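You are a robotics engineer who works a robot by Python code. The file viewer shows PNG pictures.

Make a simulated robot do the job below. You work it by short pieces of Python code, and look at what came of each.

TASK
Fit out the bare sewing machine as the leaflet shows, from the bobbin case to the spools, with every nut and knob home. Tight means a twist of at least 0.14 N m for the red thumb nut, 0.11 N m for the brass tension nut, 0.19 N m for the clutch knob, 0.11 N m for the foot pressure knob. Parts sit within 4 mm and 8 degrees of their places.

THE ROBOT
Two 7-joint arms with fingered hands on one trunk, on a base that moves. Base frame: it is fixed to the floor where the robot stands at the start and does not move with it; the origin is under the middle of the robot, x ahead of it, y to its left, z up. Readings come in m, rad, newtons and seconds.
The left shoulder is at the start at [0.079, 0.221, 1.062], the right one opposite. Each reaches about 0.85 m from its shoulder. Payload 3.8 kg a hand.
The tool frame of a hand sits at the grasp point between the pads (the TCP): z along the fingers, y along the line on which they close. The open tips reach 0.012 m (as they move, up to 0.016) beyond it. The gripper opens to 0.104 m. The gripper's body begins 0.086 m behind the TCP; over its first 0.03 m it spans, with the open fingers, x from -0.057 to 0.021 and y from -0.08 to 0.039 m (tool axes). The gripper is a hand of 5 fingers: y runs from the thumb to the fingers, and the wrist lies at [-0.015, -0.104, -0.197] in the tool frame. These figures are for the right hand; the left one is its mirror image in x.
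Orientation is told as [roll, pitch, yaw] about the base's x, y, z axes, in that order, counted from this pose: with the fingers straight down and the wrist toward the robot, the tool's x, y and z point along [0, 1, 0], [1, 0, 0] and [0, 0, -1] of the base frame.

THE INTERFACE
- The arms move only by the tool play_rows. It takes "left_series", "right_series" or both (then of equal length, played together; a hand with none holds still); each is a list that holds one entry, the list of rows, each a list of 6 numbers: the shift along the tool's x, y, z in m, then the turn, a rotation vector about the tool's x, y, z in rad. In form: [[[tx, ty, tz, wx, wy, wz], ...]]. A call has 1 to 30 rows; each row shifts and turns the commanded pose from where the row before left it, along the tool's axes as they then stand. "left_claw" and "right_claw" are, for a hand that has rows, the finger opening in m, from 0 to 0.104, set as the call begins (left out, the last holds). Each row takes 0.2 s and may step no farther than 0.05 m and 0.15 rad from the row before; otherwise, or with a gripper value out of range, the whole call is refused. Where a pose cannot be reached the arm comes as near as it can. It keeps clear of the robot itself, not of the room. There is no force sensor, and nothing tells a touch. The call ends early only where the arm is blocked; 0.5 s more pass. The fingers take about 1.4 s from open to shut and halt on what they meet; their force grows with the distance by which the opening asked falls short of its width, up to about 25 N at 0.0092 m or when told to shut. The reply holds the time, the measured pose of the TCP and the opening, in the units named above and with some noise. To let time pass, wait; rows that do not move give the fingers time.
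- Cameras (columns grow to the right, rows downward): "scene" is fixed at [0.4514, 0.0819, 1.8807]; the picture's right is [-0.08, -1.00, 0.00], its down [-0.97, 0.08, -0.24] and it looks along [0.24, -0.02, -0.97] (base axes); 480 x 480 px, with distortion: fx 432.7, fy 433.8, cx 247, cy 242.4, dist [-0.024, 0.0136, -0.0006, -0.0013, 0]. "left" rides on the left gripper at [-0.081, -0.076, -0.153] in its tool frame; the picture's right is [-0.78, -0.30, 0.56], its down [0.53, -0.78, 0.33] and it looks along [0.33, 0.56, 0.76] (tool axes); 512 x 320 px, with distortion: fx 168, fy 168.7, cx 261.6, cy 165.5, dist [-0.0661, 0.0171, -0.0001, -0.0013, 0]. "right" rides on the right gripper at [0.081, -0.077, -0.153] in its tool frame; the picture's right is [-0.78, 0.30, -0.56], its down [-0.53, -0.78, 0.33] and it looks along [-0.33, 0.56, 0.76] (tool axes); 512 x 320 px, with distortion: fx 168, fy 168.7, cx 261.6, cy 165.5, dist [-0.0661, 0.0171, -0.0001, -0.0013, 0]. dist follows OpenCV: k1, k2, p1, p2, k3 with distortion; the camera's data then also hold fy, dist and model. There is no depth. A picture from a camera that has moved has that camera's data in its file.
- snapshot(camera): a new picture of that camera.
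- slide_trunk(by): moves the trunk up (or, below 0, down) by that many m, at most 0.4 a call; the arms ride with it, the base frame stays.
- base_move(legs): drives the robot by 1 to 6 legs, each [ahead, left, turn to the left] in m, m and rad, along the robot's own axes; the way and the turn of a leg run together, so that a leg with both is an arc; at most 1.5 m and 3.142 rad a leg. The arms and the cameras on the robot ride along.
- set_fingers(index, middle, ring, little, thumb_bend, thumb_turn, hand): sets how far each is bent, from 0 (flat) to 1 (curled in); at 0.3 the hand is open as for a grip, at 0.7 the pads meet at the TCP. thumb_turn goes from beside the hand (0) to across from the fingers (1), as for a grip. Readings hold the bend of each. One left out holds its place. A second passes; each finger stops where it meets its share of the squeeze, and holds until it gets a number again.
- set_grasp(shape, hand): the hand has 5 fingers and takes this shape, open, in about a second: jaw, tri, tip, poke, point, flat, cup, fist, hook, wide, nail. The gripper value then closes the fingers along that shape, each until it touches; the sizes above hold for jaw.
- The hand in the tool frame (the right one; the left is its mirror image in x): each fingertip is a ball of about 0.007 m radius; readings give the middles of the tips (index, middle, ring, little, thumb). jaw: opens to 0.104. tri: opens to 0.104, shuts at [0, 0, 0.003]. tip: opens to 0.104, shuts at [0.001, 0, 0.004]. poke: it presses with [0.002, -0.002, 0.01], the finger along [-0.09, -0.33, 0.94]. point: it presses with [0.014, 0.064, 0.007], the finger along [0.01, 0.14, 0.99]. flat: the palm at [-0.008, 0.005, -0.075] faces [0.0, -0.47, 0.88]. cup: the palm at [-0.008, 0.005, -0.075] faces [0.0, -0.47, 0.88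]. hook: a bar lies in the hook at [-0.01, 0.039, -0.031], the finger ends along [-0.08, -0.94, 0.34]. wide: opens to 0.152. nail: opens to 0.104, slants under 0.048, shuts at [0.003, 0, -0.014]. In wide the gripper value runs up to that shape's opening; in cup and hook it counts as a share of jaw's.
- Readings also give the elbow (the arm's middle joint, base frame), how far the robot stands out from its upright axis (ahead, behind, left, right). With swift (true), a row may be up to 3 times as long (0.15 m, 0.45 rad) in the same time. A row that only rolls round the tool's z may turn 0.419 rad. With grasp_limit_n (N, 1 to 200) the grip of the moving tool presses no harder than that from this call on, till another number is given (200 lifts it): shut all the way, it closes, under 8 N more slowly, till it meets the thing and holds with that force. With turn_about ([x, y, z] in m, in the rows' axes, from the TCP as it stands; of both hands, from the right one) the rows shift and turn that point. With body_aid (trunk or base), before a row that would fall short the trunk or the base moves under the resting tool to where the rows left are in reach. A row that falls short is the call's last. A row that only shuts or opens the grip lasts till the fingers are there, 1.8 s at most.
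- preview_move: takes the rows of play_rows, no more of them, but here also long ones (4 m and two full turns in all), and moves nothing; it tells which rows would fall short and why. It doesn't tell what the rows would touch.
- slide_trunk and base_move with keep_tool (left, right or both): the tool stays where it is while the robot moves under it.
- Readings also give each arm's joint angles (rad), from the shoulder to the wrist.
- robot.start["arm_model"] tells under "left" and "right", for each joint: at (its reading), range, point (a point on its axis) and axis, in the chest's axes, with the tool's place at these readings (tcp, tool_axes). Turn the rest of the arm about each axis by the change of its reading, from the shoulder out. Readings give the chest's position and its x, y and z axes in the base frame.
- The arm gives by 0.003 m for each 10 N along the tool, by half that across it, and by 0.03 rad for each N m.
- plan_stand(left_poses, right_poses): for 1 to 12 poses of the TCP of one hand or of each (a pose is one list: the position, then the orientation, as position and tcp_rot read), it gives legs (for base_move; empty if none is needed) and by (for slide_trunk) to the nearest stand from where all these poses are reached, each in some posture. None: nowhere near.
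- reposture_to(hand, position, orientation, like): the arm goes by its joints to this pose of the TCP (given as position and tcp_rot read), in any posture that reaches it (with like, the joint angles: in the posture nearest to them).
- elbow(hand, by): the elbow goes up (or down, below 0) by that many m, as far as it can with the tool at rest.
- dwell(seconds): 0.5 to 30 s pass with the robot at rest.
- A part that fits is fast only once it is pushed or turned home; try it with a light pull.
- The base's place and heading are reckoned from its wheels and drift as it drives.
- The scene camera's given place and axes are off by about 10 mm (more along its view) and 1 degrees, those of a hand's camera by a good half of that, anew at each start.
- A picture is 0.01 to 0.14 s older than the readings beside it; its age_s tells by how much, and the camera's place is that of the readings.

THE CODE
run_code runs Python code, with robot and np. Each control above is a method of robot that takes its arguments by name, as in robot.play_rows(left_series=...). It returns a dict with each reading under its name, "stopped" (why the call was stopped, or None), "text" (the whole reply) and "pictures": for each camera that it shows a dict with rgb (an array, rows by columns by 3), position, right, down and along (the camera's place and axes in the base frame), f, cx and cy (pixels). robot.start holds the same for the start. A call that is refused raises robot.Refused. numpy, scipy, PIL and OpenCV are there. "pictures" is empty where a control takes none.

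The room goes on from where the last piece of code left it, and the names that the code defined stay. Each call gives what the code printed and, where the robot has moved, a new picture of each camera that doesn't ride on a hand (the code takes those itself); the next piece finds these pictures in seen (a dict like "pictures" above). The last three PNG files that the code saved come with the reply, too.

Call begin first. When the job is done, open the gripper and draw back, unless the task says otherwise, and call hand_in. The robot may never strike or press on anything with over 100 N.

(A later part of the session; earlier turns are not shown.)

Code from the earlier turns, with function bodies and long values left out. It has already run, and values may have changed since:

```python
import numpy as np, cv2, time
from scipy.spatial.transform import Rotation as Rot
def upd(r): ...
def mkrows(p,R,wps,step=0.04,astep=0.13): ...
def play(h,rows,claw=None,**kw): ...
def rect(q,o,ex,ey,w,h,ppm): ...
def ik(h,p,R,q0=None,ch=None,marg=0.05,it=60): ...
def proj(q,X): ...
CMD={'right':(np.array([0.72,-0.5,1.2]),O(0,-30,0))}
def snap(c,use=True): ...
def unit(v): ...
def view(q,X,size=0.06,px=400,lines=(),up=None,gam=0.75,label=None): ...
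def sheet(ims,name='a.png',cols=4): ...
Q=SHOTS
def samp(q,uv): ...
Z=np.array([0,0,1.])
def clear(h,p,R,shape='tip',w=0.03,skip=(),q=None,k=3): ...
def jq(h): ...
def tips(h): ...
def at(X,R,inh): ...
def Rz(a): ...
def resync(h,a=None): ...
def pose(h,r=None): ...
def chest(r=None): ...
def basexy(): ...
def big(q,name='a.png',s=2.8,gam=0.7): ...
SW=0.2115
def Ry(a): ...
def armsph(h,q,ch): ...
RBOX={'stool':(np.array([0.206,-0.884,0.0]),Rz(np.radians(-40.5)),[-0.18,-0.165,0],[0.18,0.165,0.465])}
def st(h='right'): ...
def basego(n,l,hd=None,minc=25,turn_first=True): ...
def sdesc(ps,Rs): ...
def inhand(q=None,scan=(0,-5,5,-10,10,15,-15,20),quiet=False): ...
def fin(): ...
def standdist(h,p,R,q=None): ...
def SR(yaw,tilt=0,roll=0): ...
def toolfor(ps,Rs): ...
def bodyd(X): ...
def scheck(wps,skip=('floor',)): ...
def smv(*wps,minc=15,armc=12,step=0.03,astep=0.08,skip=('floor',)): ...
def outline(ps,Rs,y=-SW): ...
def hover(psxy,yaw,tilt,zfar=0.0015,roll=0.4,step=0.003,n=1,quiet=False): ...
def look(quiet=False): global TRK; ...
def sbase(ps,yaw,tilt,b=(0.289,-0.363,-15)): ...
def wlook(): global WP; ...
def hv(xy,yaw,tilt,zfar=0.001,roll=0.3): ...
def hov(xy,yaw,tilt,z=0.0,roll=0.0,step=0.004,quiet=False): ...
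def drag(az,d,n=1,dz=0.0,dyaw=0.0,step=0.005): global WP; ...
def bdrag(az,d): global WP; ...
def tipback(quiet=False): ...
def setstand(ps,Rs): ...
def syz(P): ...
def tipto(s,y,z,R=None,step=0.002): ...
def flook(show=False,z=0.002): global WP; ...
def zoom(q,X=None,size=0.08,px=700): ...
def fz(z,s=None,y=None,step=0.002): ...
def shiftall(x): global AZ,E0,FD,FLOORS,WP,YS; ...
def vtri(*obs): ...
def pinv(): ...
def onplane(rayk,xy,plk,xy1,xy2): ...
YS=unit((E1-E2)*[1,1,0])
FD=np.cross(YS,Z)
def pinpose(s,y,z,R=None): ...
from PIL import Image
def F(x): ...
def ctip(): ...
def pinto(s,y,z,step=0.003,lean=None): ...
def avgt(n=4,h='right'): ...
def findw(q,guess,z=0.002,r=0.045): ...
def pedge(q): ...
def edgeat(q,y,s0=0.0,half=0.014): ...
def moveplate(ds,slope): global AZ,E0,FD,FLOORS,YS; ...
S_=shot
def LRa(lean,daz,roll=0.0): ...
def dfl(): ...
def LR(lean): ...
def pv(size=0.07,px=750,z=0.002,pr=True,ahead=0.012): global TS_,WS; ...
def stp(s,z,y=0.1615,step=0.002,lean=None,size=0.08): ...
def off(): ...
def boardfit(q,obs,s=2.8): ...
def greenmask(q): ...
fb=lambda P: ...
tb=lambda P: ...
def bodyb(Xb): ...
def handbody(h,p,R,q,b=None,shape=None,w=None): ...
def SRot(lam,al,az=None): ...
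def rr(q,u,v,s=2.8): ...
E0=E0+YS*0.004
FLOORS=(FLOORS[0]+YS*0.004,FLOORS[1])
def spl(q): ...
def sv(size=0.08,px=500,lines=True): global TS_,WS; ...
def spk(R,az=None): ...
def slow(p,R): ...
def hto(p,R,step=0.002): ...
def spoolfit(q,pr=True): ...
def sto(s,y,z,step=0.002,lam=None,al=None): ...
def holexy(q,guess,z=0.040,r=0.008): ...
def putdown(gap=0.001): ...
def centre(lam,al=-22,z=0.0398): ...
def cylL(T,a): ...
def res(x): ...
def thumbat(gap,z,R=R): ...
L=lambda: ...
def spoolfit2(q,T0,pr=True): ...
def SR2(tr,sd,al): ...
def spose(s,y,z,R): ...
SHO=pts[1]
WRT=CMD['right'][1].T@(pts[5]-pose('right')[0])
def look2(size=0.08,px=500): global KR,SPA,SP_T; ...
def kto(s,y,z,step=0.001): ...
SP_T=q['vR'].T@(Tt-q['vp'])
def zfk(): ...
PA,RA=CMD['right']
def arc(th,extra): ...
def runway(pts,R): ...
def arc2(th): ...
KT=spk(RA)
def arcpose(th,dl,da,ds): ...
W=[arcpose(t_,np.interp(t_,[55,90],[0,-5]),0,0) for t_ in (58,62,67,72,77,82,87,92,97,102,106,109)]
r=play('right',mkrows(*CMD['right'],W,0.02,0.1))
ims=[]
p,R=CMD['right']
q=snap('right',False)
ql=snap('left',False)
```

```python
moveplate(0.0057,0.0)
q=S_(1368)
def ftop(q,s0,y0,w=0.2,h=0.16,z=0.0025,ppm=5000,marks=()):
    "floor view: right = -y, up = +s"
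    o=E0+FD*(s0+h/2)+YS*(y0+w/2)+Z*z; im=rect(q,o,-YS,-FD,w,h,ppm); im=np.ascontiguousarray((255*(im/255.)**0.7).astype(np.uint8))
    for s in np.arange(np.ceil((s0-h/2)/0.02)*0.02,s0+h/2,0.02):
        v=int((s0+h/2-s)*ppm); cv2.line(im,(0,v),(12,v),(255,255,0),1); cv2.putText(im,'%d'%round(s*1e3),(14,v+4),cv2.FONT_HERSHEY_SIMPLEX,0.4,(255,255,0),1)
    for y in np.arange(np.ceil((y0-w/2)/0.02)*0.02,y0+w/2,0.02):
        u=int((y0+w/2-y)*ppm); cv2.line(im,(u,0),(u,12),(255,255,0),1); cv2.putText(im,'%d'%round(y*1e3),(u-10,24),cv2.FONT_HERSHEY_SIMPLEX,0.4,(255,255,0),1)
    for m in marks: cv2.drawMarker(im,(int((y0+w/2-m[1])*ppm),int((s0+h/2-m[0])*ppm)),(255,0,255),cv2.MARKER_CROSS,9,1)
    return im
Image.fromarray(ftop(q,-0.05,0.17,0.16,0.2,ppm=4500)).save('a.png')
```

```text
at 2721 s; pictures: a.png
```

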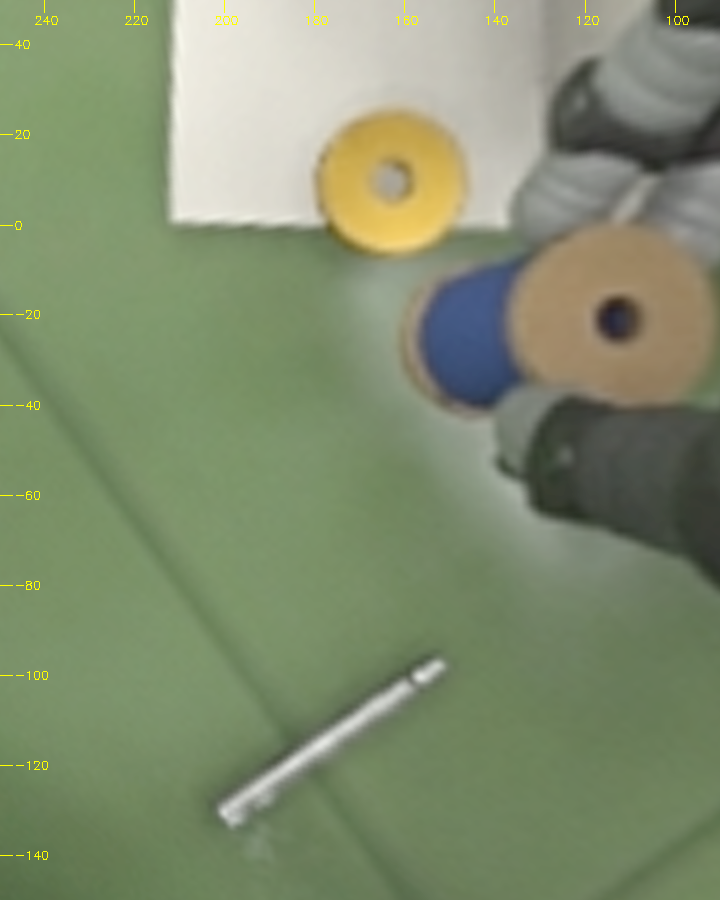

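```python
moveplate(-0.0049,0.028)
def findpin(q,guess,r=0.05,z=0.0035,pr=True):
    g=np.mgrid[-r:r:0.0005,-r:r:0.0005].reshape(2,-1).T; P=np.c_[g+guess[:2],np.full(len(g),z)]; v=samp(q,proj(q,P)).astype(float)
    m=(v[:,2]/(v[:,1]+1)>0.85)&(v[:,1]>1.45*np.median(v[:,1])); S=np.array([syz(p) for p in P[m]])[:,:2]
    S=S[(S[:,0]<-0.002)|(S[:,1]>0.214)]
    best=None; rng=np.random.default_rng(0)
    for _ in range(300):
        a,b=S[rng.integers(len(S),size=2)]
        if np.linalg.norm(a-b)<0.015: continue
        d=unit(b-a); k=np.abs((S-a)@[-d[1],d[0]])<0.0018
        if best is None or k.sum()>best.sum(): best=k
    S=S[best]; c=S.mean(0); d=np.linalg.svd(S-c)[2][0]; d*=np.sign(d[1]); t=(S-c)@d; A,B=c+d*np.percentile(t,0.5),c+d*np.percentile(t,99.5)
    if pr: print('pin',(A*1e3).round(1),(B*1e3).round(1),'len %.1f ang %.1f'%(np.linalg.norm(A-B)*1e3,np.degrees(np.arctan2(d[0],d[1]))))
    return A,B
def FW(s,y,z=0): return E0+FD*s+YS*y+Z*z
q=S_(1368); A,B=findpin(q,FW(-0.115,0.175))
q=snap('right',False); SP_T,SPA=spoolfit2(q,SP_T)
for tr,al in ((8,-22),(12,-22),(12,-40),(16,-22)):
    R=SR2(tr,0,al); print('tr',tr,al)
    for s in (-0.01,-0.025,-0.04,-0.055,-0.07):
        row=[]
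        for y in (0.215,0.19,0.165,0.14,0.115,0.09):
            p=spose(s,y,-0.001,R); row.append('%5.1f/%3d'%(np.linalg.norm(p+R@WRT-SHO)*1e3-600,handbody('right',p,R,ik('right',p+Z*0.01,R)[0])[0]))
        print(int(s*1e3),row)
```

```text
pin [-96.7 150.5] [-131.1  197.3] len 58.1 ang -36.3
  spool top [-1.8  0.2 -0.3] axis [0.04  0.129 0.991] trailing 1.9 side -0.7 sc 8.5 low z 39.5
tr 8 -22
-10 [' 21.4/ 13', ' 22.3/ 28', ' 24.1/ 44', ' 27.0/ 60', ' 30.8/ 69', ' 35.6/ 65']
-25 [' 19.0/  1', ' 19.9/ 16', ' 21.7/ 35', ' 24.6/ 50', ' 28.4/ 59', ' 33.2/ 66']
-40 [' 17.0/-11', ' 17.8/  6', ' 19.7/ 26', ' 22.6/ 41', ' 26.4/ 47', ' 31.2/ 54']
-55 [' 15.3/-23', ' 16.1/ -3', ' 18.0/ 15', ' 20.9/ 29', ' 24.7/ 35', ' 29.6/ 43']
-70 [' 13.9/-32', ' 14.8/-13', ' 16.7/  2', ' 19.6/ 17', ' 23.4/ 24', ' 28.3/ 33']
tr 12 -22
-10 [' 22.0/ 28', ' 22.8/ 43', ' 24.6/ 57', ' 27.5/ 71', ' 31.3/ 61', ' 36.0/ 65']
-25 [' 19.1/ 16', ' 19.9/ 30', ' 21.8/ 46', ' 24.6/ 61', ' 28.5/ 71', ' 33.2/ 65']
-40 [' 16.6/  4', ' 17.4/ 18', ' 19.3/ 34', ' 22.2/ 49', ' 26.0/ 59', ' 30.8/ 66']
-55 [' 14.5/ -9', ' 15.3/  8', ' 17.2/ 22', ' 20.0/ 38', ' 23.9/ 47', ' 28.7/ 54']
-70 [' 12.7/-21', ' 13.5/ -4', ' 15.4/ 10', ' 18.3/ 28', ' 22.1/ 35', ' 27.0/ 43']
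tr 12 -40
-10 [' 27.0/ 24', ' 27.0/ 39', ' 28.0/ 53', ' 29.9/ 56', ' 32.8/ 43', ' 36.7/ 63']
-25 [' 23.9/ 12', ' 23.9/ 27', ' 24.8/ 41', ' 26.8/ 56', ' 29.7/ 69', ' 33.7/ 51']
-40 [' 21.2/  0', ' 21.1/ 15', ' 22.1/ 29', ' 24.0/ 46', ' 27.0/ 60', ' 30.9/ 71']
-55 [' 18.7/-12', ' 18.7/  2', ' 19.7/ 17', ' 21.6/ 36', ' 24.6/ 51', ' 28.5/ 67']
-70 [' 16.7/-24', ' 16.6/-10', ' 17.6/  8', ' 19.6/ 26', ' 22.6/ 42', ' 26.5/ 59']
tr 16 -22
-10 [' 24.4/ 43', ' 25.2/ 55', ' 27.0/ 66', ' 29.8/ 64', ' 33.6/ 53', ' 38.3/ 66']
-25 [' 21.1/ 31', ' 21.9/ 41', ' 23.7/ 53', ' 26.5/ 66', ' 30.3/ 71', ' 35.1/ 71']
-40 [' 18.1/ 18', ' 18.9/ 28', ' 20.8/ 40', ' 23.6/ 55', ' 27.4/ 71', ' 32.2/ 65']
-55 [' 15.5/  4', ' 16.4/ 14', ' 18.2/ 27', ' 21.0/ 43', ' 24.9/ 59', ' 29.7/ 66']
-70 [' 13.3/-10', ' 14.1/  1', ' 16.0/ 16', ' 18.8/ 32', ' 22.7/ 47', ' 27.5/ 54']
at 2721 s; pictures: none, as the robot has not moved
```

```python
R=SR2(11,0,-22); hto(spose(-0.045,0.165,0.03,R),R,0.01)
b=basexy(); d=FD*(-0.075)+YS*0.02; basego(b[0]+d[0],b[1]+d[1]); print(resync('right',snap('right',False)))
def shoulder():
    global SHO
    SHO=armsph('right',jq('right'),chest())[3][1]; return SHO
print(shoulder()); st('right')
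q=snap('right',False); A,B=findpin(q,FW(-0.115,0.175)); SP_T,SPA=spoolfit2(q,SP_T); print(pedge(q)*1e3)
Image.fromarray(ftop(q,-0.06,0.17,0.16,0.2,ppm=4000,marks=[A,B])).save('a.png')
```

```text
base clr (27, 'gus1:right')
None [-0.376 -0.287  0.813]
(array([0.2, 0.1, 0. ]), array([ 0.0003, -0.0002, -0.0011]))
[-0.1057 -0.3284  0.8702]
[ 0.033 -0.287  0.073] [-7.  17.5 28.3] [ 0.73  0.56 -1.65  0.89 -0.25 -0.55  2.11] elb [ 0.02 -0.38  0.61] [(60, 'floor', 'index'), (104, 'gus1', 'mid')] 0.8904
pin [-105.6  163.9] [-129.2  197. ] len 40.7 ang -35.5
  spool top [-1.7  0.7 -0.4] axis [0.04  0.119 0.992] trailing 11.7 side -0.1 sc 8.7 low z 31.9
[ 0.125 -1.     0.   ]
at 2724 s; pictures: scene, a.png
```

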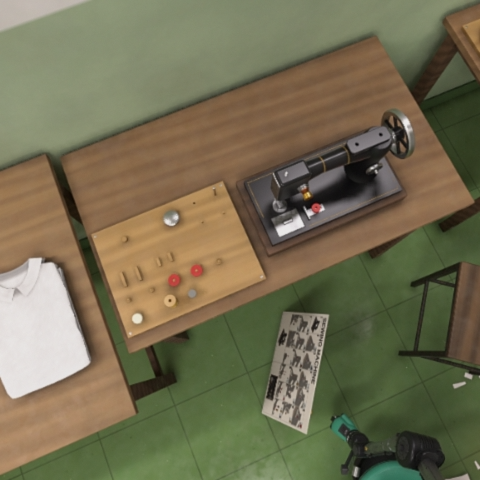

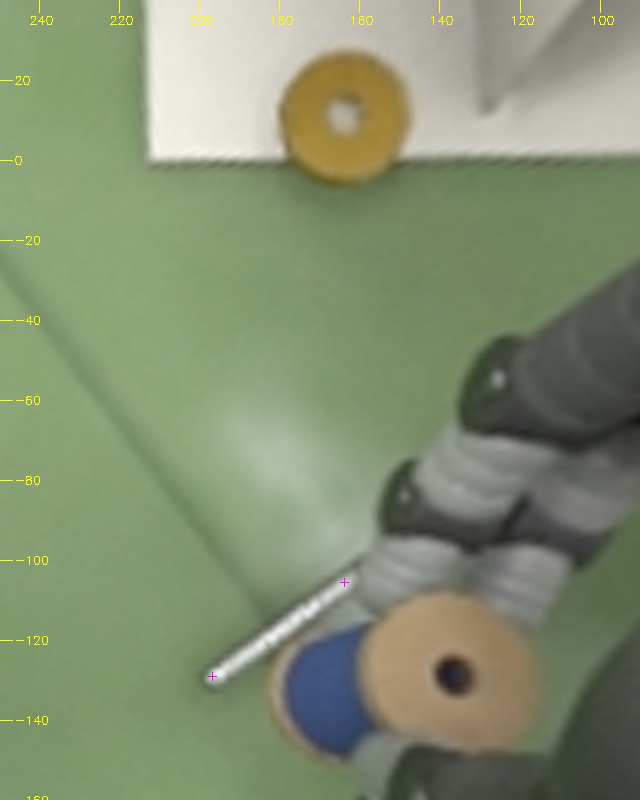

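```python
ims=[]; OFFS=[]
def look3(c=None,pin=True,w=0.12,h=0.12,px=500):
    global SP_T,SPA,KR,A,B,KC
    q=snap('right',False); SP_T,SPA=spoolfit2(q,SP_T,False); OFFS.append(q['vp']-CMD['right'][0]); o=np.mean(OFFS[-4:],0)
    p,R=CMD['right'][0]+o,q['vR']; dd=R@SPA; KR=np.r_[syz(p+R@spk(R))[:2],slow(p,R)[2]]; KC=syz(p+R@(SP_T+SPA*0.04))[:2]
    print(q['id'],'K',(KR*1e3).round(1),'C',(KC*1e3).round(1),'tr %.1f sd %.1f'%(np.degrees(np.arcsin(-dd@FD)),np.degrees(np.arcsin(dd@YS))),'dz %.1f'%((OFFS[-1]-o)[2]*1e3),'q4 %.2f'%jq('right')[3],'tips',(tips('right')[[0,1,4],1]*1e3).round(1),end=' ')
    if pin:
        try: A,B=findpin(q,FW(*(A+B)/2))
        except Exception as e: print('nopin')
    else: print()
    c=KC+[0.025,0.01] if c is None else c
    im=ftop(q,c[0],c[1],w,h,ppm=px/w,marks=[A,B]); cv2.putText(im,str(q['id']),(px-50,px-8),0,0.5,(255,255,0),1); ims.append(im[:px,:px]); return q
R=CMD['right'][1]; hto(spose(-0.130,0.183,0.008,R),R,0.006); look3(); look3()
kto(-0.130,0.183,0.001,0.002); look3(); ims=ims[-1:]
kto(-0.130,0.183,-0.0008,0.001); look3()
p,R=CMD['right']; hto(p+FD*0.012,R,0.0015); look3()
sheet(ims,'a.png',3)
```

```text
1373 K [-130.4  182.7    8.7] C [-143.2  182.7] tr 11.9 sd -0.6 dz 0.0 q4 0.64 tips [ 17.4  18.1 -17.7] pin [-112.6  173.6] [-129.7  197.5] len 29.4 ang -35.7
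1374 K [-130.4  182.7    8.7] C [-143.2  182.7] tr 11.9 sd -0.6 dz 0.0 q4 0.64 tips [ 17.4  18.1 -17.7] pin [-113.   174.1] [-129.7  197.7] len 28.9 ang -35.3
1375 K [-130.1  182.8    0.7] C [-142.8  182.9] tr 11.9 sd -0.6 dz -0.5 q4 0.50 tips [ 17.4  18.1 -17.7] pin [-117.8  179.8] [-130.1  196.8] len 21.0 ang -35.9
1376 K [-130.2  182.9   -0.7] C [-142.9  182.9] tr 12.1 sd -1.0 dz 0.3 q4 0.47 tips [ 17.4  18.1 -17.7] pin [-118.9  181.6] [-130.1  197.5] len 19.5 ang -35.2
1377 K [-118.2  182.7   -0.9] C [-130.9  182.7] tr 12.1 sd -1.1 dz -0.2 q4 0.41 tips [ 17.4  18.1 -17.7] pin [-111.3  180.2] [-120.7  202. ] len 23.8 ang -23.5
at 2729 s; pictures: scene, a.png
```

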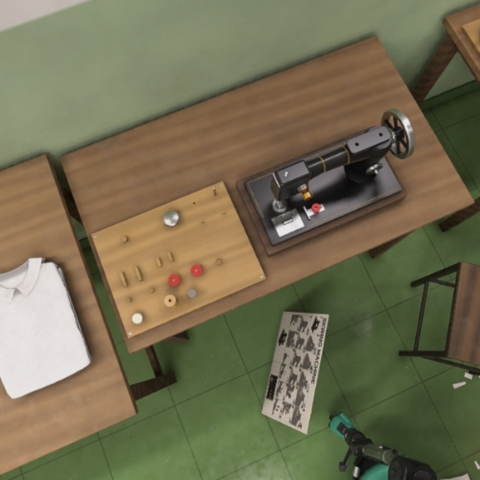

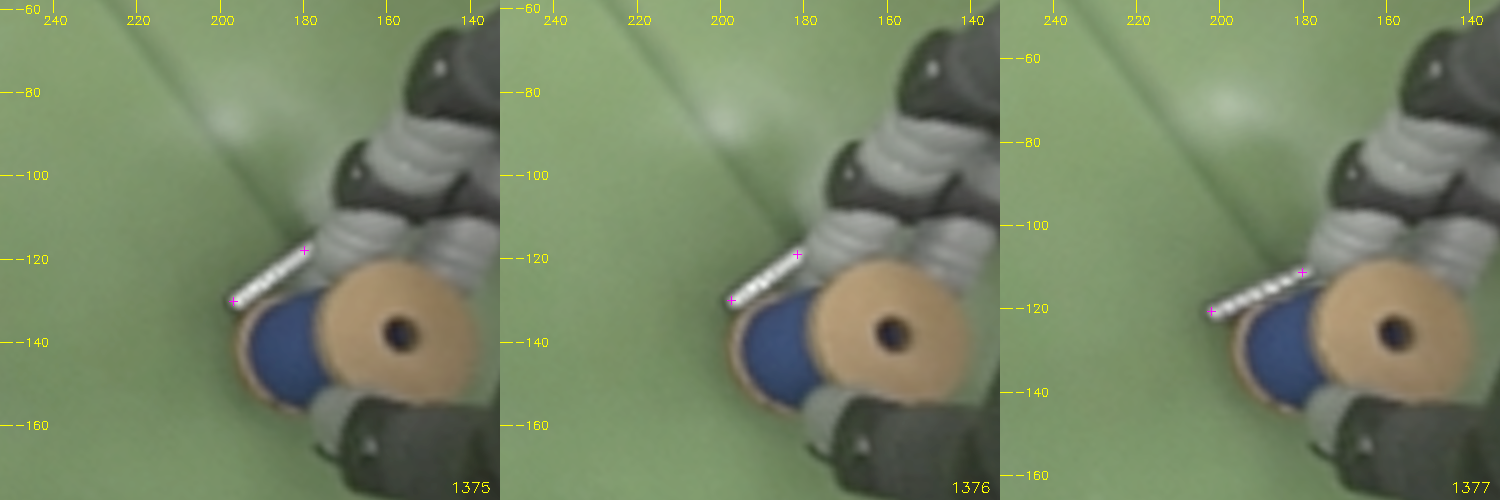

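```python
ims=[]
p,R=CMD['right']; hto(p+FD*0.012+YS*0.007,R,0.0015); look3()
p,R=CMD['right']; hto(p+FD*0.011+YS*0.004+Z*0.0003,R,0.0015); look3()
ql=snap('left',False); ims.append(ftop(ql,-0.085,0.18,0.12,0.12,ppm=500/0.12)[:500,:500])
sheet(ims,'a.png',3)
```

```text
1378 K [-106.6  189.7   -0.9] C [-119.3  189.7] tr 12.6 sd -0.8 dz 0.4 q4 0.39 tips [ 17.4  18.1 -17.7] pin [-95.6 166.7] [-106.4  208.7] len 43.3 ang -14.3
1379 K [-95.9 193.9  -0.3] C [-108.5  193.9] tr 13.2 sd -0.7 dz 0.4 q4 0.36 tips [ 17.4  18.1 -17.7] pin [-89.6 187.3] [-91.4 211.2] len 23.9 ang -4.3
at 2733 s; pictures: scene, a.png
```

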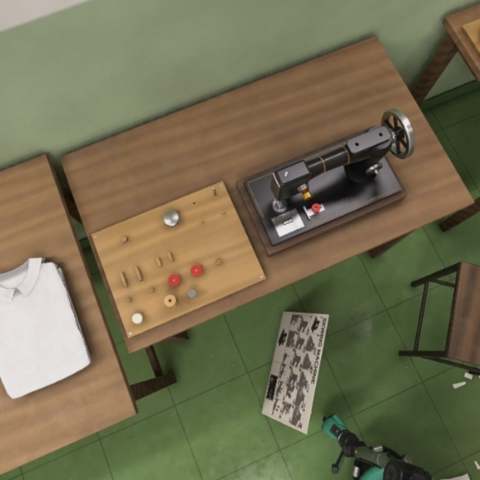

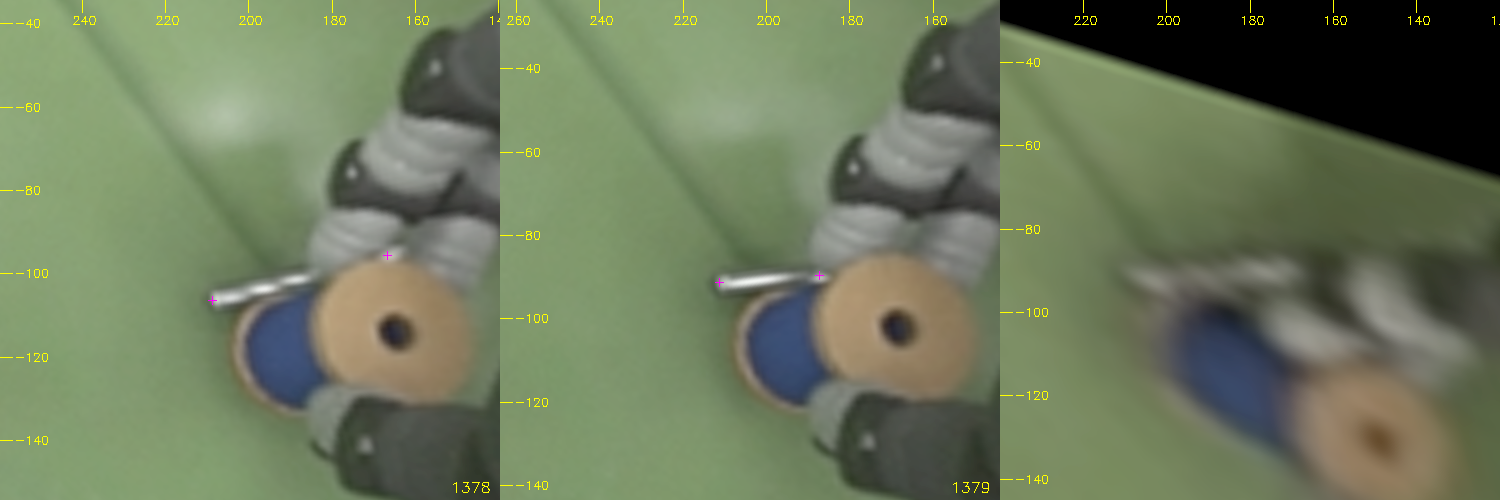

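```python
ims=[]
def basestep(ds,dy):
    "lift the spool, move the base, leave the tool where it was (a little higher)"
    p,R=CMD['right']; hto(p-FD*0.004,R,0.002); hto(p-FD*0.004+Z*0.014,R,0.005); p0=CMD['right'][0].copy(); b=basexy(); c0=CMD['right'][0]-pose('right')[0]; c1=(CMD['right'][0].copy(),CMD['right'][1].copy())
    d=FD*ds+YS*dy; basego(b[0]+d[0],b[1]+d[1],minc=5); b2=basexy(); Rb=Rz(b2[2]-b[2])
    CMD['right']=(np.r_[b2[:2],0]+Rb@(c1[0]-np.r_[b[:2],0]),Rb@c1[1]); shoulder(); hto(p0,R,0.008)
basestep(0.040,-0.002); look3(); look3(); ims=ims[-1:]
kto(-0.099,0.185,0.003,0.003); kto_=look3(); ims.pop()
kto(-0.099,0.185,-0.0007,0.001); look3(); ims.pop()
p,R=CMD['right']; hto(p+FD*0.020-YS*0.003,R,0.002); look3()
sheet(ims,'a.png',3)
```

```text
base clr (50, 'plate:right')
None [-0.346 -0.261  0.821]
1381 K [-101.5  193.6   13.9] C [-114.1  193.7] tr 13.6 sd -1.6 dz 0.5 q4 0.74 tips [ 16.   18.1 -18. ] pin [-90.  186.5] [-91.9 210.8] len 24.4 ang -4.6
1382 K [-102.2  194.7   14.2] C [-114.8  194.8] tr 13.6 sd -1.6 dz 0.2 q4 0.74 tips [ 16.   18.1 -18. ] pin [-66.6 193.9] [-91.7 197. ] len 25.3 ang -83.1
1383 K [-99.2 186.7   3.1] C [-111.8  186.7] tr 12.6 sd -0.7 dz -0.1 q4 0.57 tips [ 16.   18.1 -18. ] nopin
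1384 K [-99.5 186.3  -0.9] C [-112.2  186.3] tr 12.8 sd -0.7 dz -0.3 q4 0.50 tips [ 17.1  18.1 -18. ] pin [-87.7 162. ] [-91.7 210.4] len 48.6 ang -4.8
1385 K [-79.7 184.1  -0.8] C [-92.4 184.1] tr 12.5 sd -0.2 dz 0.1 q4 0.42 tips [ 17.3  18.  -18. ] pin [-74.5 176.8] [-75.4 212.2] len 35.4 ang -1.4
at 2743 s; pictures: scene, a.png
```

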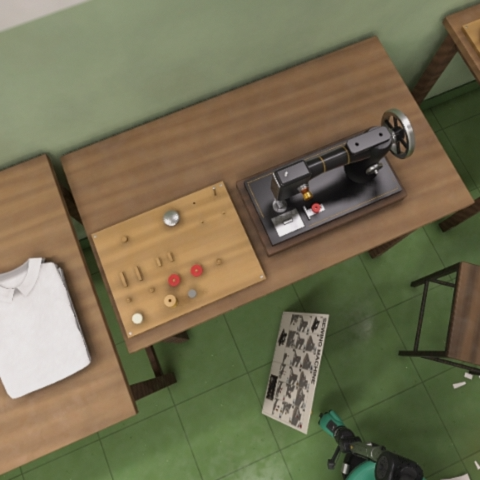

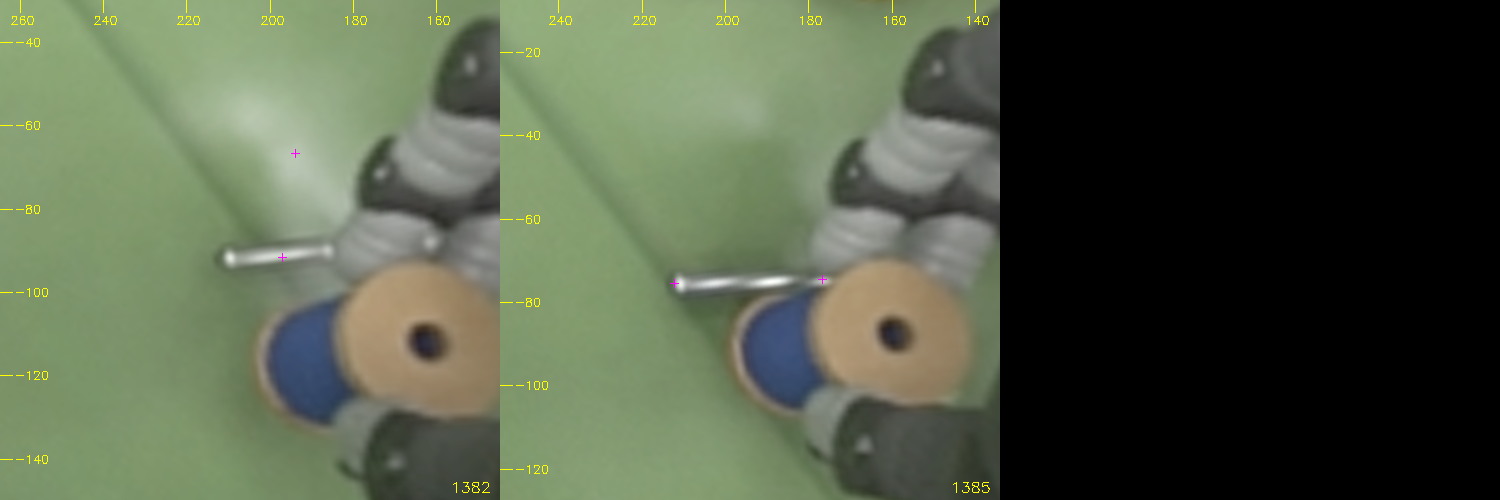

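```python
ims=[]
p,R=CMD['right']; hto(p-FD*0.002+YS*0.006,R,0.003); hto(p-FD*0.002+YS*0.014,R,0.003); hto(p+FD*0.014+YS*0.015,R,0.002); look3()
sheet(ims,'a.png',3)
```

```text
1386 K [-66.6 196.5  -1.2] C [-79.2 196.7] tr 14.5 sd -3.7 dz -0.0 q4 0.41 tips [ 16.8  17.7 -18. ] nopin
at 2748 s; pictures: scene, a.png
```

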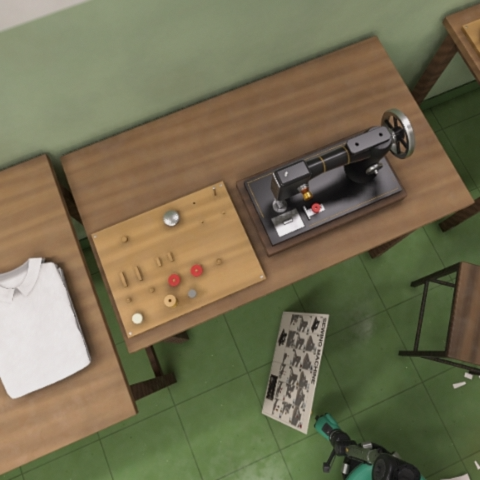

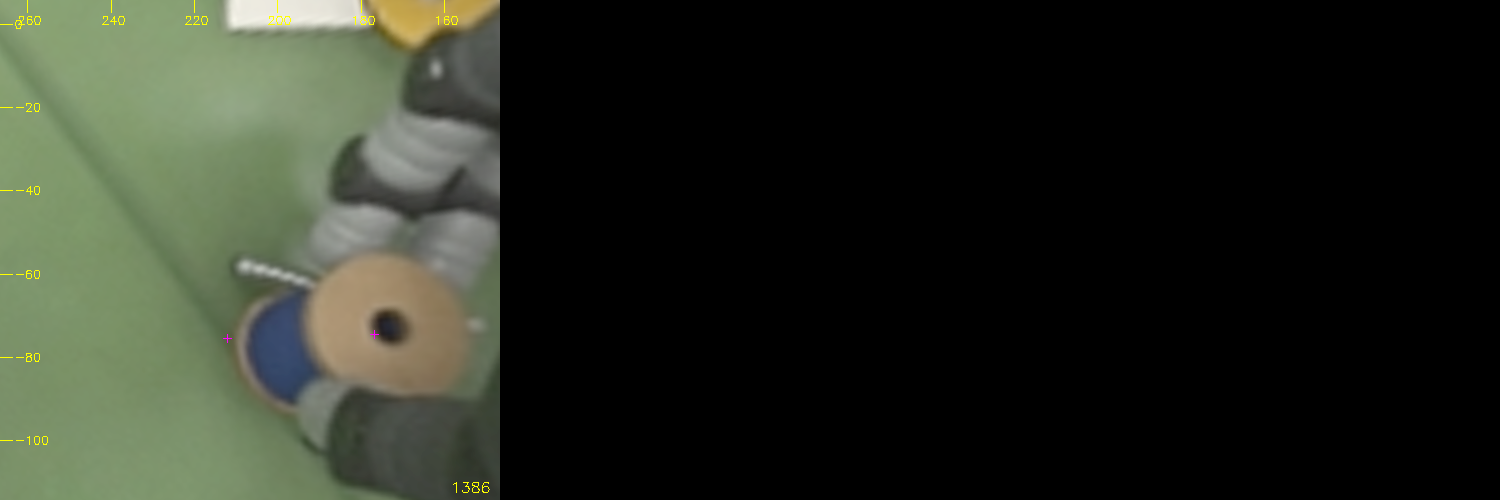

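```python
ims=[]
basestep(0.036,-0.006)
R=SR2(12,0,-22); o=np.mean(OFFS[-4:],0); hto(spose(-0.071,0.187,0.008,R)-o,R,0.004); look3(pin=False); look3(pin=False); ims=ims[-1:]
kto(-0.070,0.187,0.002,0.003); look3(pin=False); ims.pop()
kto(-0.070,0.187,-0.0005,0.001); look3(pin=False); ims.pop()
p,R=CMD['right']; hto(p+FD*0.020-YS*0.005,R,0.002); look3(pin=False)
p,R=CMD['right']; hto(p+FD*0.014-YS*0.0035,R,0.002); look3(pin=False)
sheet(ims,'a.png',3)
```

```text
base clr (34, 'gus1:right')
None [-0.322 -0.234  0.821]
1387 K [-70.6 187.3   8.2] C [-83.3 187.2] tr 11.3 sd 2.2 dz 0.4 q4 0.66 tips [ 15.8  18.3 -18.3] 
1388 K [-71.  186.3   8.3] C [-83.7 186.2] tr 12.0 sd 1.9 dz 0.3 q4 0.66 tips [ 15.8  18.3 -18.3] 
1389 K [-69.3 185.8   1.9] C [-82.  185.7] tr 12.0 sd 2.0 dz -0.5 q4 0.56 tips [ 15.8  18.3 -18.3] 
1390 K [-69.7 186.2  -0.2] C [-82.4 186.1] tr 11.9 sd 1.9 dz 0.7 q4 0.52 tips [ 15.8  18.3 -18.3] 
1391 K [-49.9 181.2  -0. ] C [-62.7 181.1] tr 11.3 sd 2.3 dz 0.1 q4 0.46 tips [ 16.   18.3 -18.8] 
1392 K [-35.5 178.   -0.1] C [-48.3 177.9] tr 11.0 sd 2.8 dz -0.2 q4 0.37 tips [ 16.5  18.4 -17.6]
at 2761 s; pictures: scene, a.png
```

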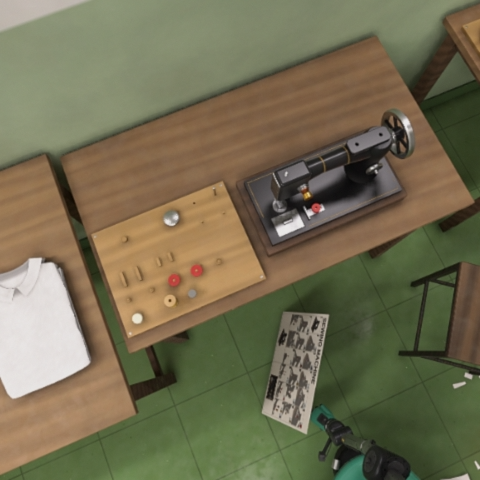

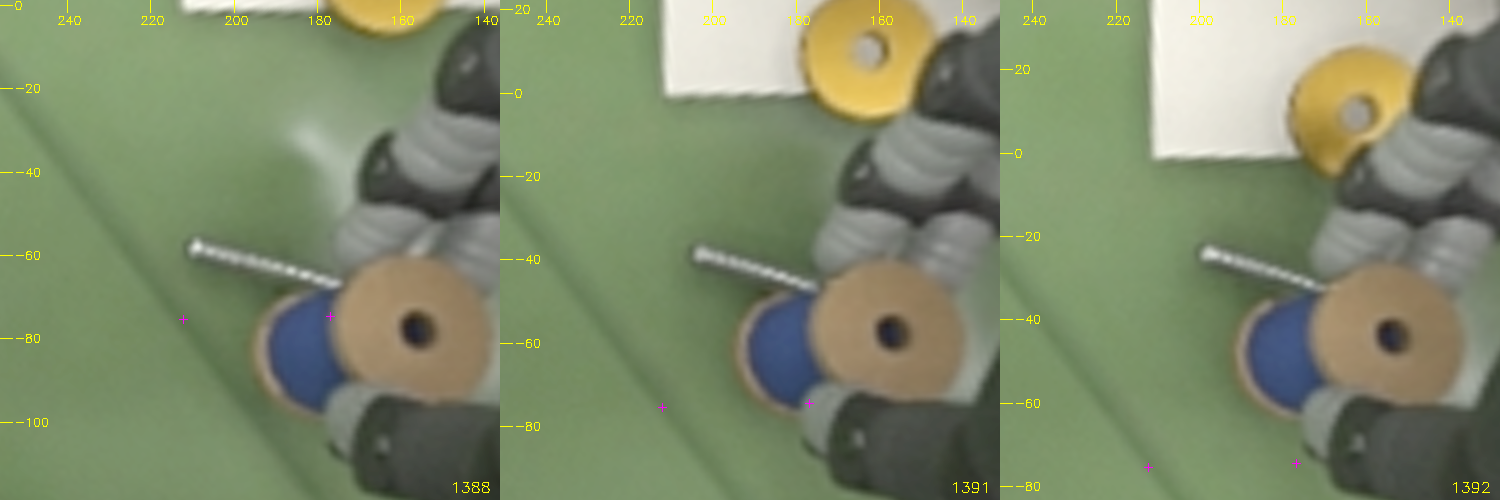

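```python
def ovl(q,Ls,name):
    im=np.ascontiguousarray(big(q,None))
    for L_ in Ls:
        X=np.concatenate([np.linspace(a,b,12) for a,b in zip(L_[:-1],L_[1:])]); uv=(proj(q,X)+0.5)*2.8-0.5; cv2.polylines(im,[np.round(uv*16).astype(np.int32)],False,(255,0,255),1,cv2.LINE_AA,4)
    Image.fromarray(im).save(name)
G=[[FW(0.012,0.127,0.003),FW(0.07,0.127,0.2),FW(0.185,0.127,0.003),FW(0.012,0.127,0.003)],[FW(0,0.21,0.003),FW(0.188,0.21,0.003),FW(0.038,0.21,0.26),FW(0.038,-0.21,0.26)]]
ovl(S_(1368),G,'a.png'); ovl(S_(1372),G,'b.png')
```

```text
at 2761 s; pictures: a.png, b.png
```

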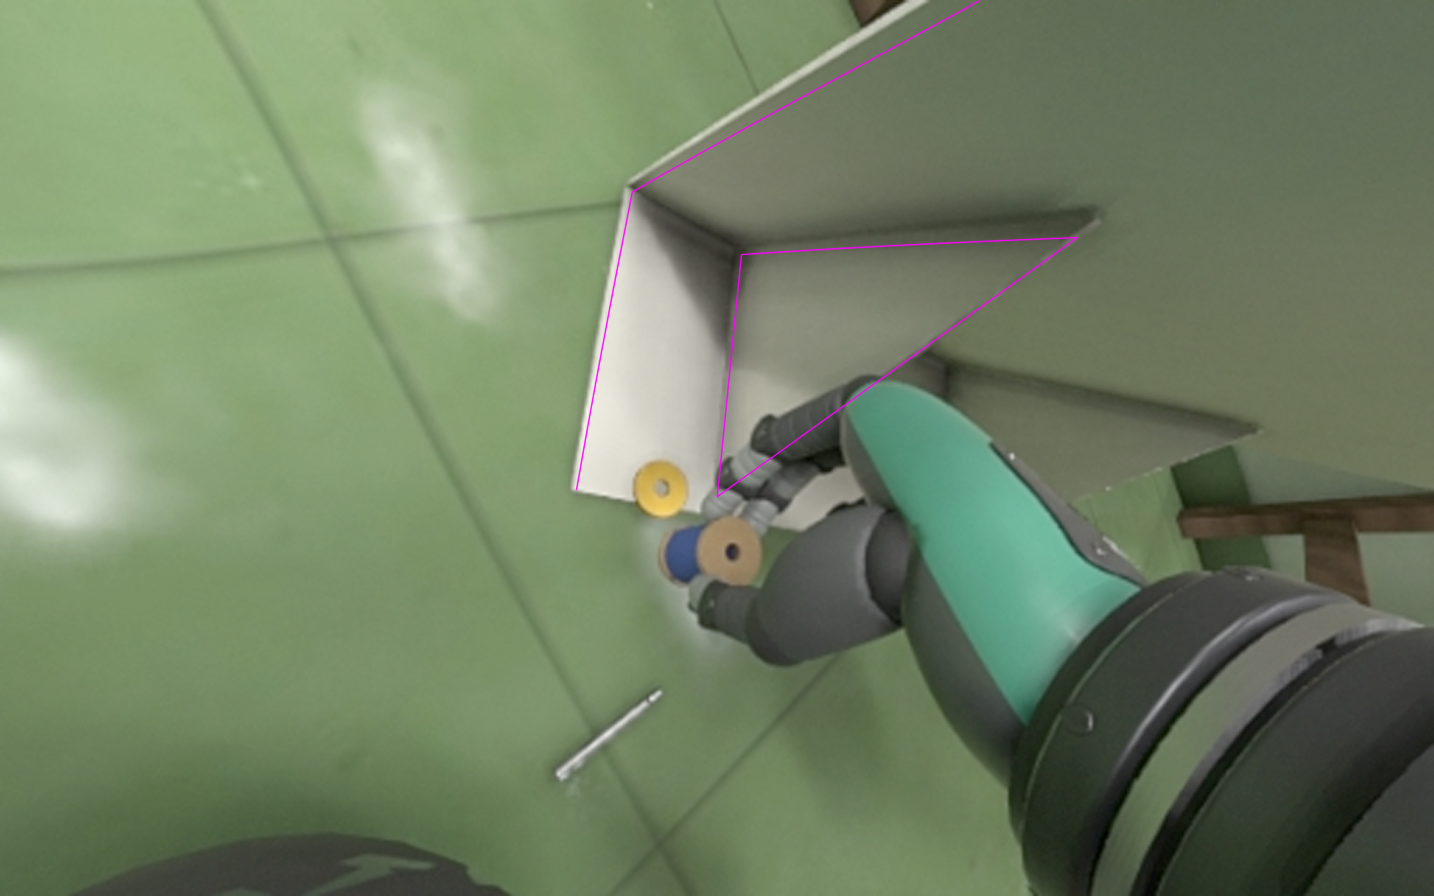

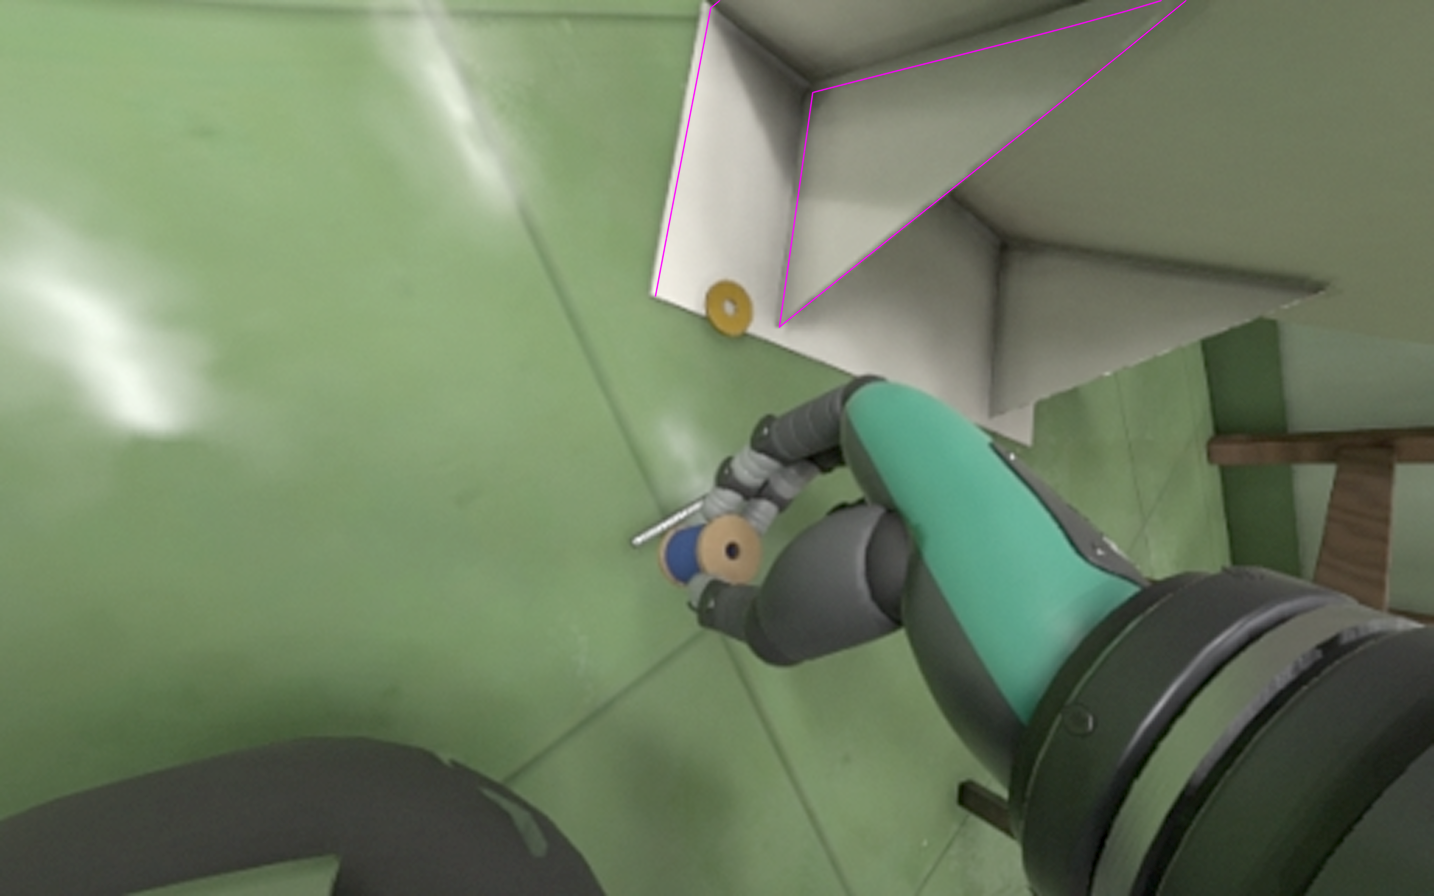

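```python
def setstand(ps,Rs):
    for k in('sheet','plate','gus1','gus2'): RBOX.pop(k,None)
    if ps is None: return
    RBOX['sheet']=(ps,Rs@Ry(np.radians(-30)),[-0.003,-SW,0],[0.004,SW,0.3]); RBOX['plate']=(ps,Rs,[-0.188,-SW,0],[0,SW,0.003])
    for k,y in(('gus1',0.127),('gus2',-0.127)): RBOX[k]=(ps+Rs@[-0.177,y,0],Rs@Ry(np.radians(16.3)),[0,-0.002,0],[0.06,0.002,0.22])
setstand(*FLOORS); print(syz(FLOORS[0]))
for tr,sd,al in ((12,0,-22),(8,0,-22),(8,0,-32),(8,-4,-22),(8,0,-12),(5,0,-25)):
    R=SR2(tr,sd,al); print(tr,sd,al,[(int(s*1e3),int(y*1e3),clear('right',spose(s,y,z,R),R,'tri',0.023,skip=('floor','plate'),k=1)[0][::2]) for s,y,z in((-0.015,0.16,0.001),(-0.004,0.17,0.001),(0.004,0.17,0.005),(0.012,0.172,0.005))])
```

```text
[ 0.186 -0.     0.   ]
12 0 -22 [(-15, 160, (-0.6, 'mid')), (-4, 170, (2.9, 'palm')), (4, 170, (-3.1, 'palm')), (12, 172, (-6.4, 'palm'))]
8 0 -22 [(-15, 160, (2.4, 'mid')), (-4, 170, (8.1, 'ring')), (4, 170, (2.1, 'ring')), (12, 172, (-1.4, 'palm'))]
8 0 -32 [(-15, 160, (4.0, 'mid')), (-4, 170, (2.7, 'mid')), (4, 170, (2.5, 'mid')), (12, 172, (0.5, 'ring'))]
8 -4 -22 [(-15, 160, (6.1, 'mid')), (-4, 170, (11.1, 'ring')), (4, 170, (6.0, 'ring')), (12, 172, (0.6, 'little'))]
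8 0 -12 [(-15, 160, (6.6, 'mid')), (-4, 170, (5.2, 'ring')), (4, 170, (-0.8, 'little')), (12, 172, (-8.0, 'little'))]
5 0 -25 [(-15, 160, (5.5, 'mid')), (-4, 170, (7.1, 'mid')), (4, 170, (6.9, 'mid')), (12, 172, (1.1, 'ring'))]
at 2761 s; pictures: none, as the robot has not moved
```

```python
ims=[]
basestep(0.025,-0.004)
R=SR2(10,0,-22); o=np.mean(OFFS[-4:],0); g=spose(-0.042,0.162,0.008,R); print(handbody('right',g,R,jq('right'))); hto(g-o,R,0.004); look3(pin=False); look3(pin=False); ims=ims[-1:]
kto(-0.042,0.162,0.002,0.003); look3(pin=False); ims.pop()
kto(-0.042,0.162,-0.0004,0.001); look3(pin=False); ims.pop()
o=np.mean(OFFS[-3:],0); R=SR2(8,-1,-22); hto(spose(-0.028,0.161,-0.0004,R)-o,R,0.002); look3(pin=False)
hto(spose(-0.020,0.161,-0.0004,R)-o,R,0.002); look3(pin=False)
sheet(ims,'a.png',3)
```

```text
base clr (10, 'gus1:right')
None [-0.3   -0.22   0.818]
(10, 'cam')
1393 K [-42.3 164.5   8. ] C [-55.1 164.5] tr 10.4 sd 1.4 dz -0.5 q4 0.62 tips [ 16.9  18.8 -17.6] 
1394 K [-42.  166.3   7.7] C [-54.8 166.3] tr 10.4 sd 1.4 dz -0.2 q4 0.62 tips [ 16.9  18.8 -17.6] 
1395 K [-41.7 163.6   2. ] C [-54.5 163.6] tr 10.4 sd 1.4 dz 0.4 q4 0.52 tips [ 16.9  18.8 -17.6] 
1396 K [-41.8 163.9  -0.4] C [-54.6 163.8] tr 10.4 sd 1.5 dz -0.1 q4 0.46 tips [ 16.9  18.8 -17.6] 
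1397 K [-29.6 159.8  -0.8] C [-42.4 159.8] tr 10.4 sd -1.8 dz -0.5 q4 0.36 tips [ 16.   19.2 -17.6] 
1398 K [-20.1 161.6  -0.8] C [-32.9 161.6] tr 10.5 sd -0.5 dz -0.8 q4 0.35 tips [ 16.4  19.2 -17.6]
at 2772 s; pictures: scene, a.png
```

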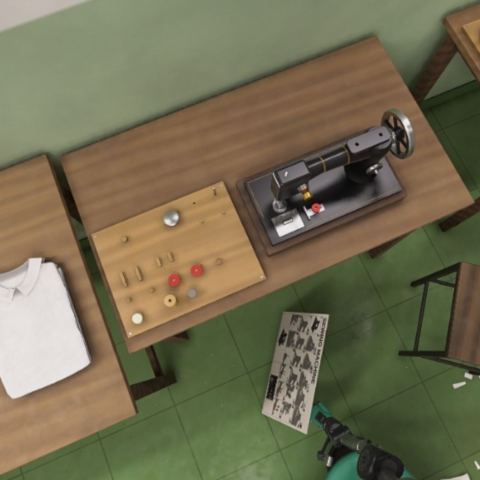

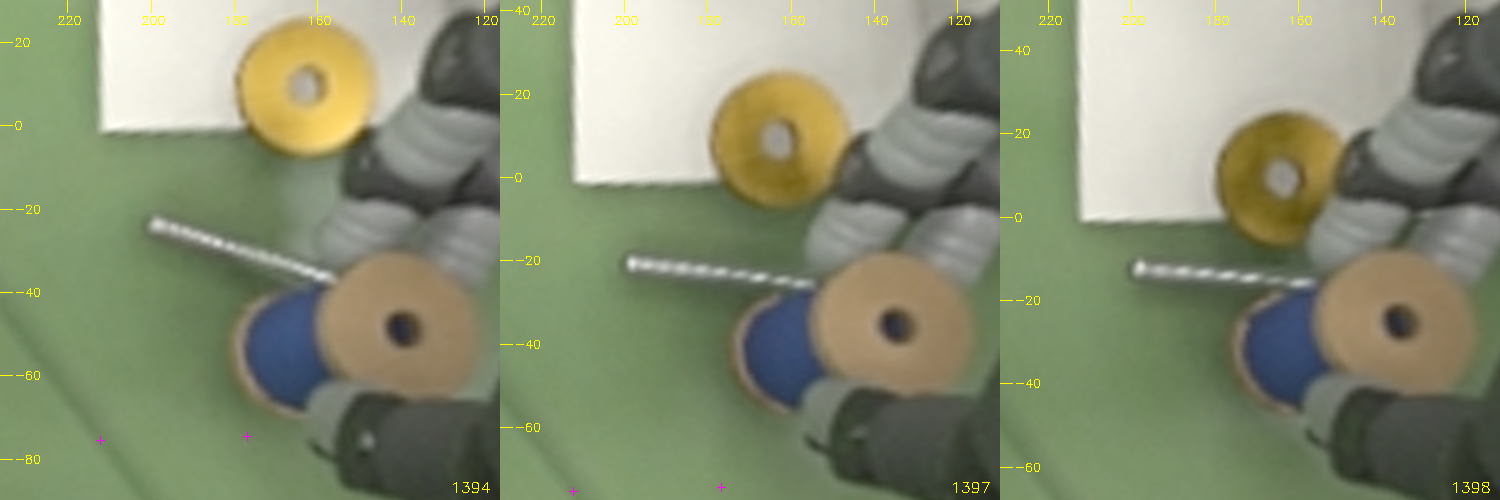

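```python
ims=[]
kto(-0.021,0.168,-0.0003,0.002); look3(pin=False); ims.pop()
p,R=CMD['right']; print(clear('right',p+o+FD*0.016,R,'tri',0.023,skip=('floor','plate'),k=2))
hto(p+FD*0.009,R,0.0015); look3(pin=False)
hto(p+FD*0.0145,R,0.001); look3(pin=False); print(pedge(Q[-1])*1e3)
sheet(ims,'a.png',3)
```

```text
1399 K [-21.4 167.8  -0.4] C [-34.1 167.8] tr 11.0 sd -0.3 dz 0.5 q4 0.41 tips [ 16.4  19.2 -17.6] 
[(8.3, 'gus1', 'ring'), (48.5, 'sheet', 'wrist')]
1400 K [-12.  167.7  -0.4] C [-24.8 167.7] tr 11.0 sd -0.3 dz 0.4 q4 0.35 tips [ 16.4  19.2 -17.6] 
1401 K [ -6.9 166.6  -0.7] C [-19.7 166.7] tr 11.1 sd -2.0 dz -0.8 q4 0.33 tips [ 16.4  18.1 -17.6] 
[-3.875 -1.     0.   ]
at 2776 s; pictures: scene, a.png
```

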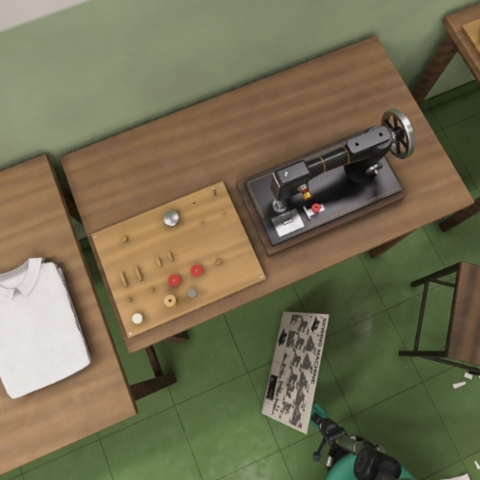

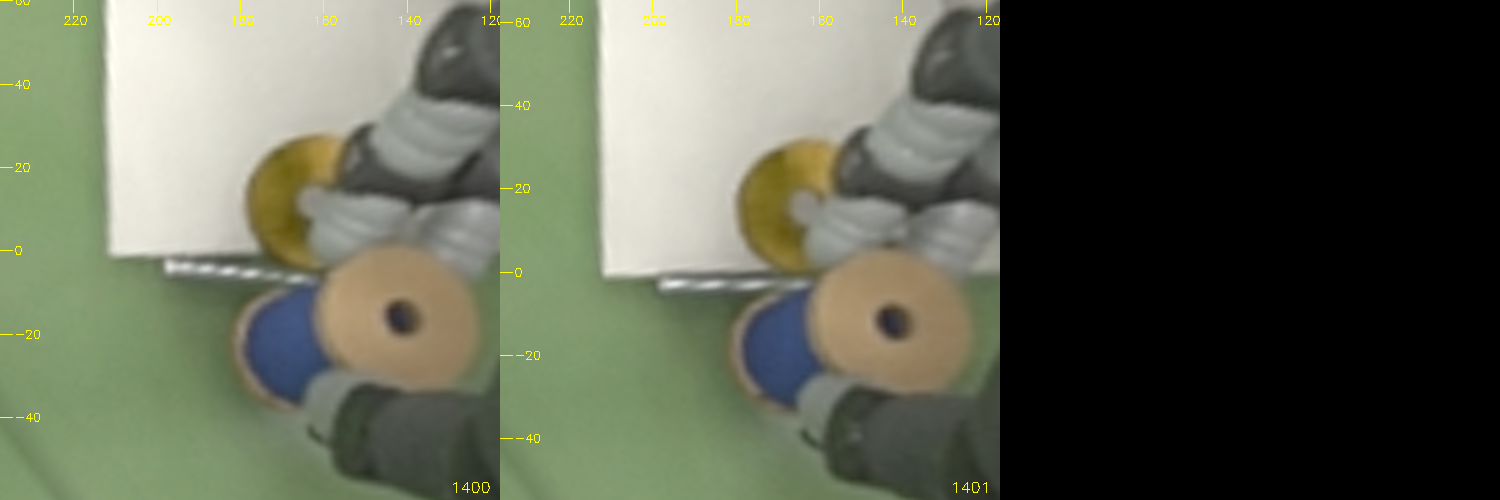

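```python
ims=[]
p0,R0_=CMD['right']; KT=spk(R0_); K0=p0+R0_@KT
path=[(1.2,0,0),(2.4,0.3,0),(2.6,1.2,0.3),(2.9,2.4,0.6),(3.5,3.5,1),(4.5,4.4,1.4),(5.8,5.0,1.8),(7.2,5.2,2.2),(8.8,5.2,2.6),(10.5,5.0,3),(12,4.6,3)]
W=[]
for ds,dz,dl in path:
    R=Rot.from_rotvec(YS*np.radians(-dl)).as_matrix()@R0_; W.append((at(K0+FD*ds*1e-3+Z*dz*1e-3,R,KT),R))
print(clear('right',W[-1][0]+o,W[-1][1],'tri',0.023,skip=('floor','plate'),k=1),handbody('right',W[-1][0]+o,W[-1][1],jq('right')))
r=play('right',mkrows(*CMD['right'],W,0.02,0.1)); CMD['right']=W[-1]
look3(pin=False)
ql=snap('left',False); ims.append(view(ql,FW(0,0.17,0.01),0.12,500,gam=0.7))
sheet(ims,'a.png',3)
```

```text
[(4.1, 'gus1', 'ring')] (20, 'wrist')
1402 K [  3.3 165.4   3.8] C [ -9.5 165.6] tr 10.2 sd -4.0 dz 0.1 q4 0.38 tips [ 16.4  18.1 -18. ]
at 2779 s; pictures: scene, a.png
```

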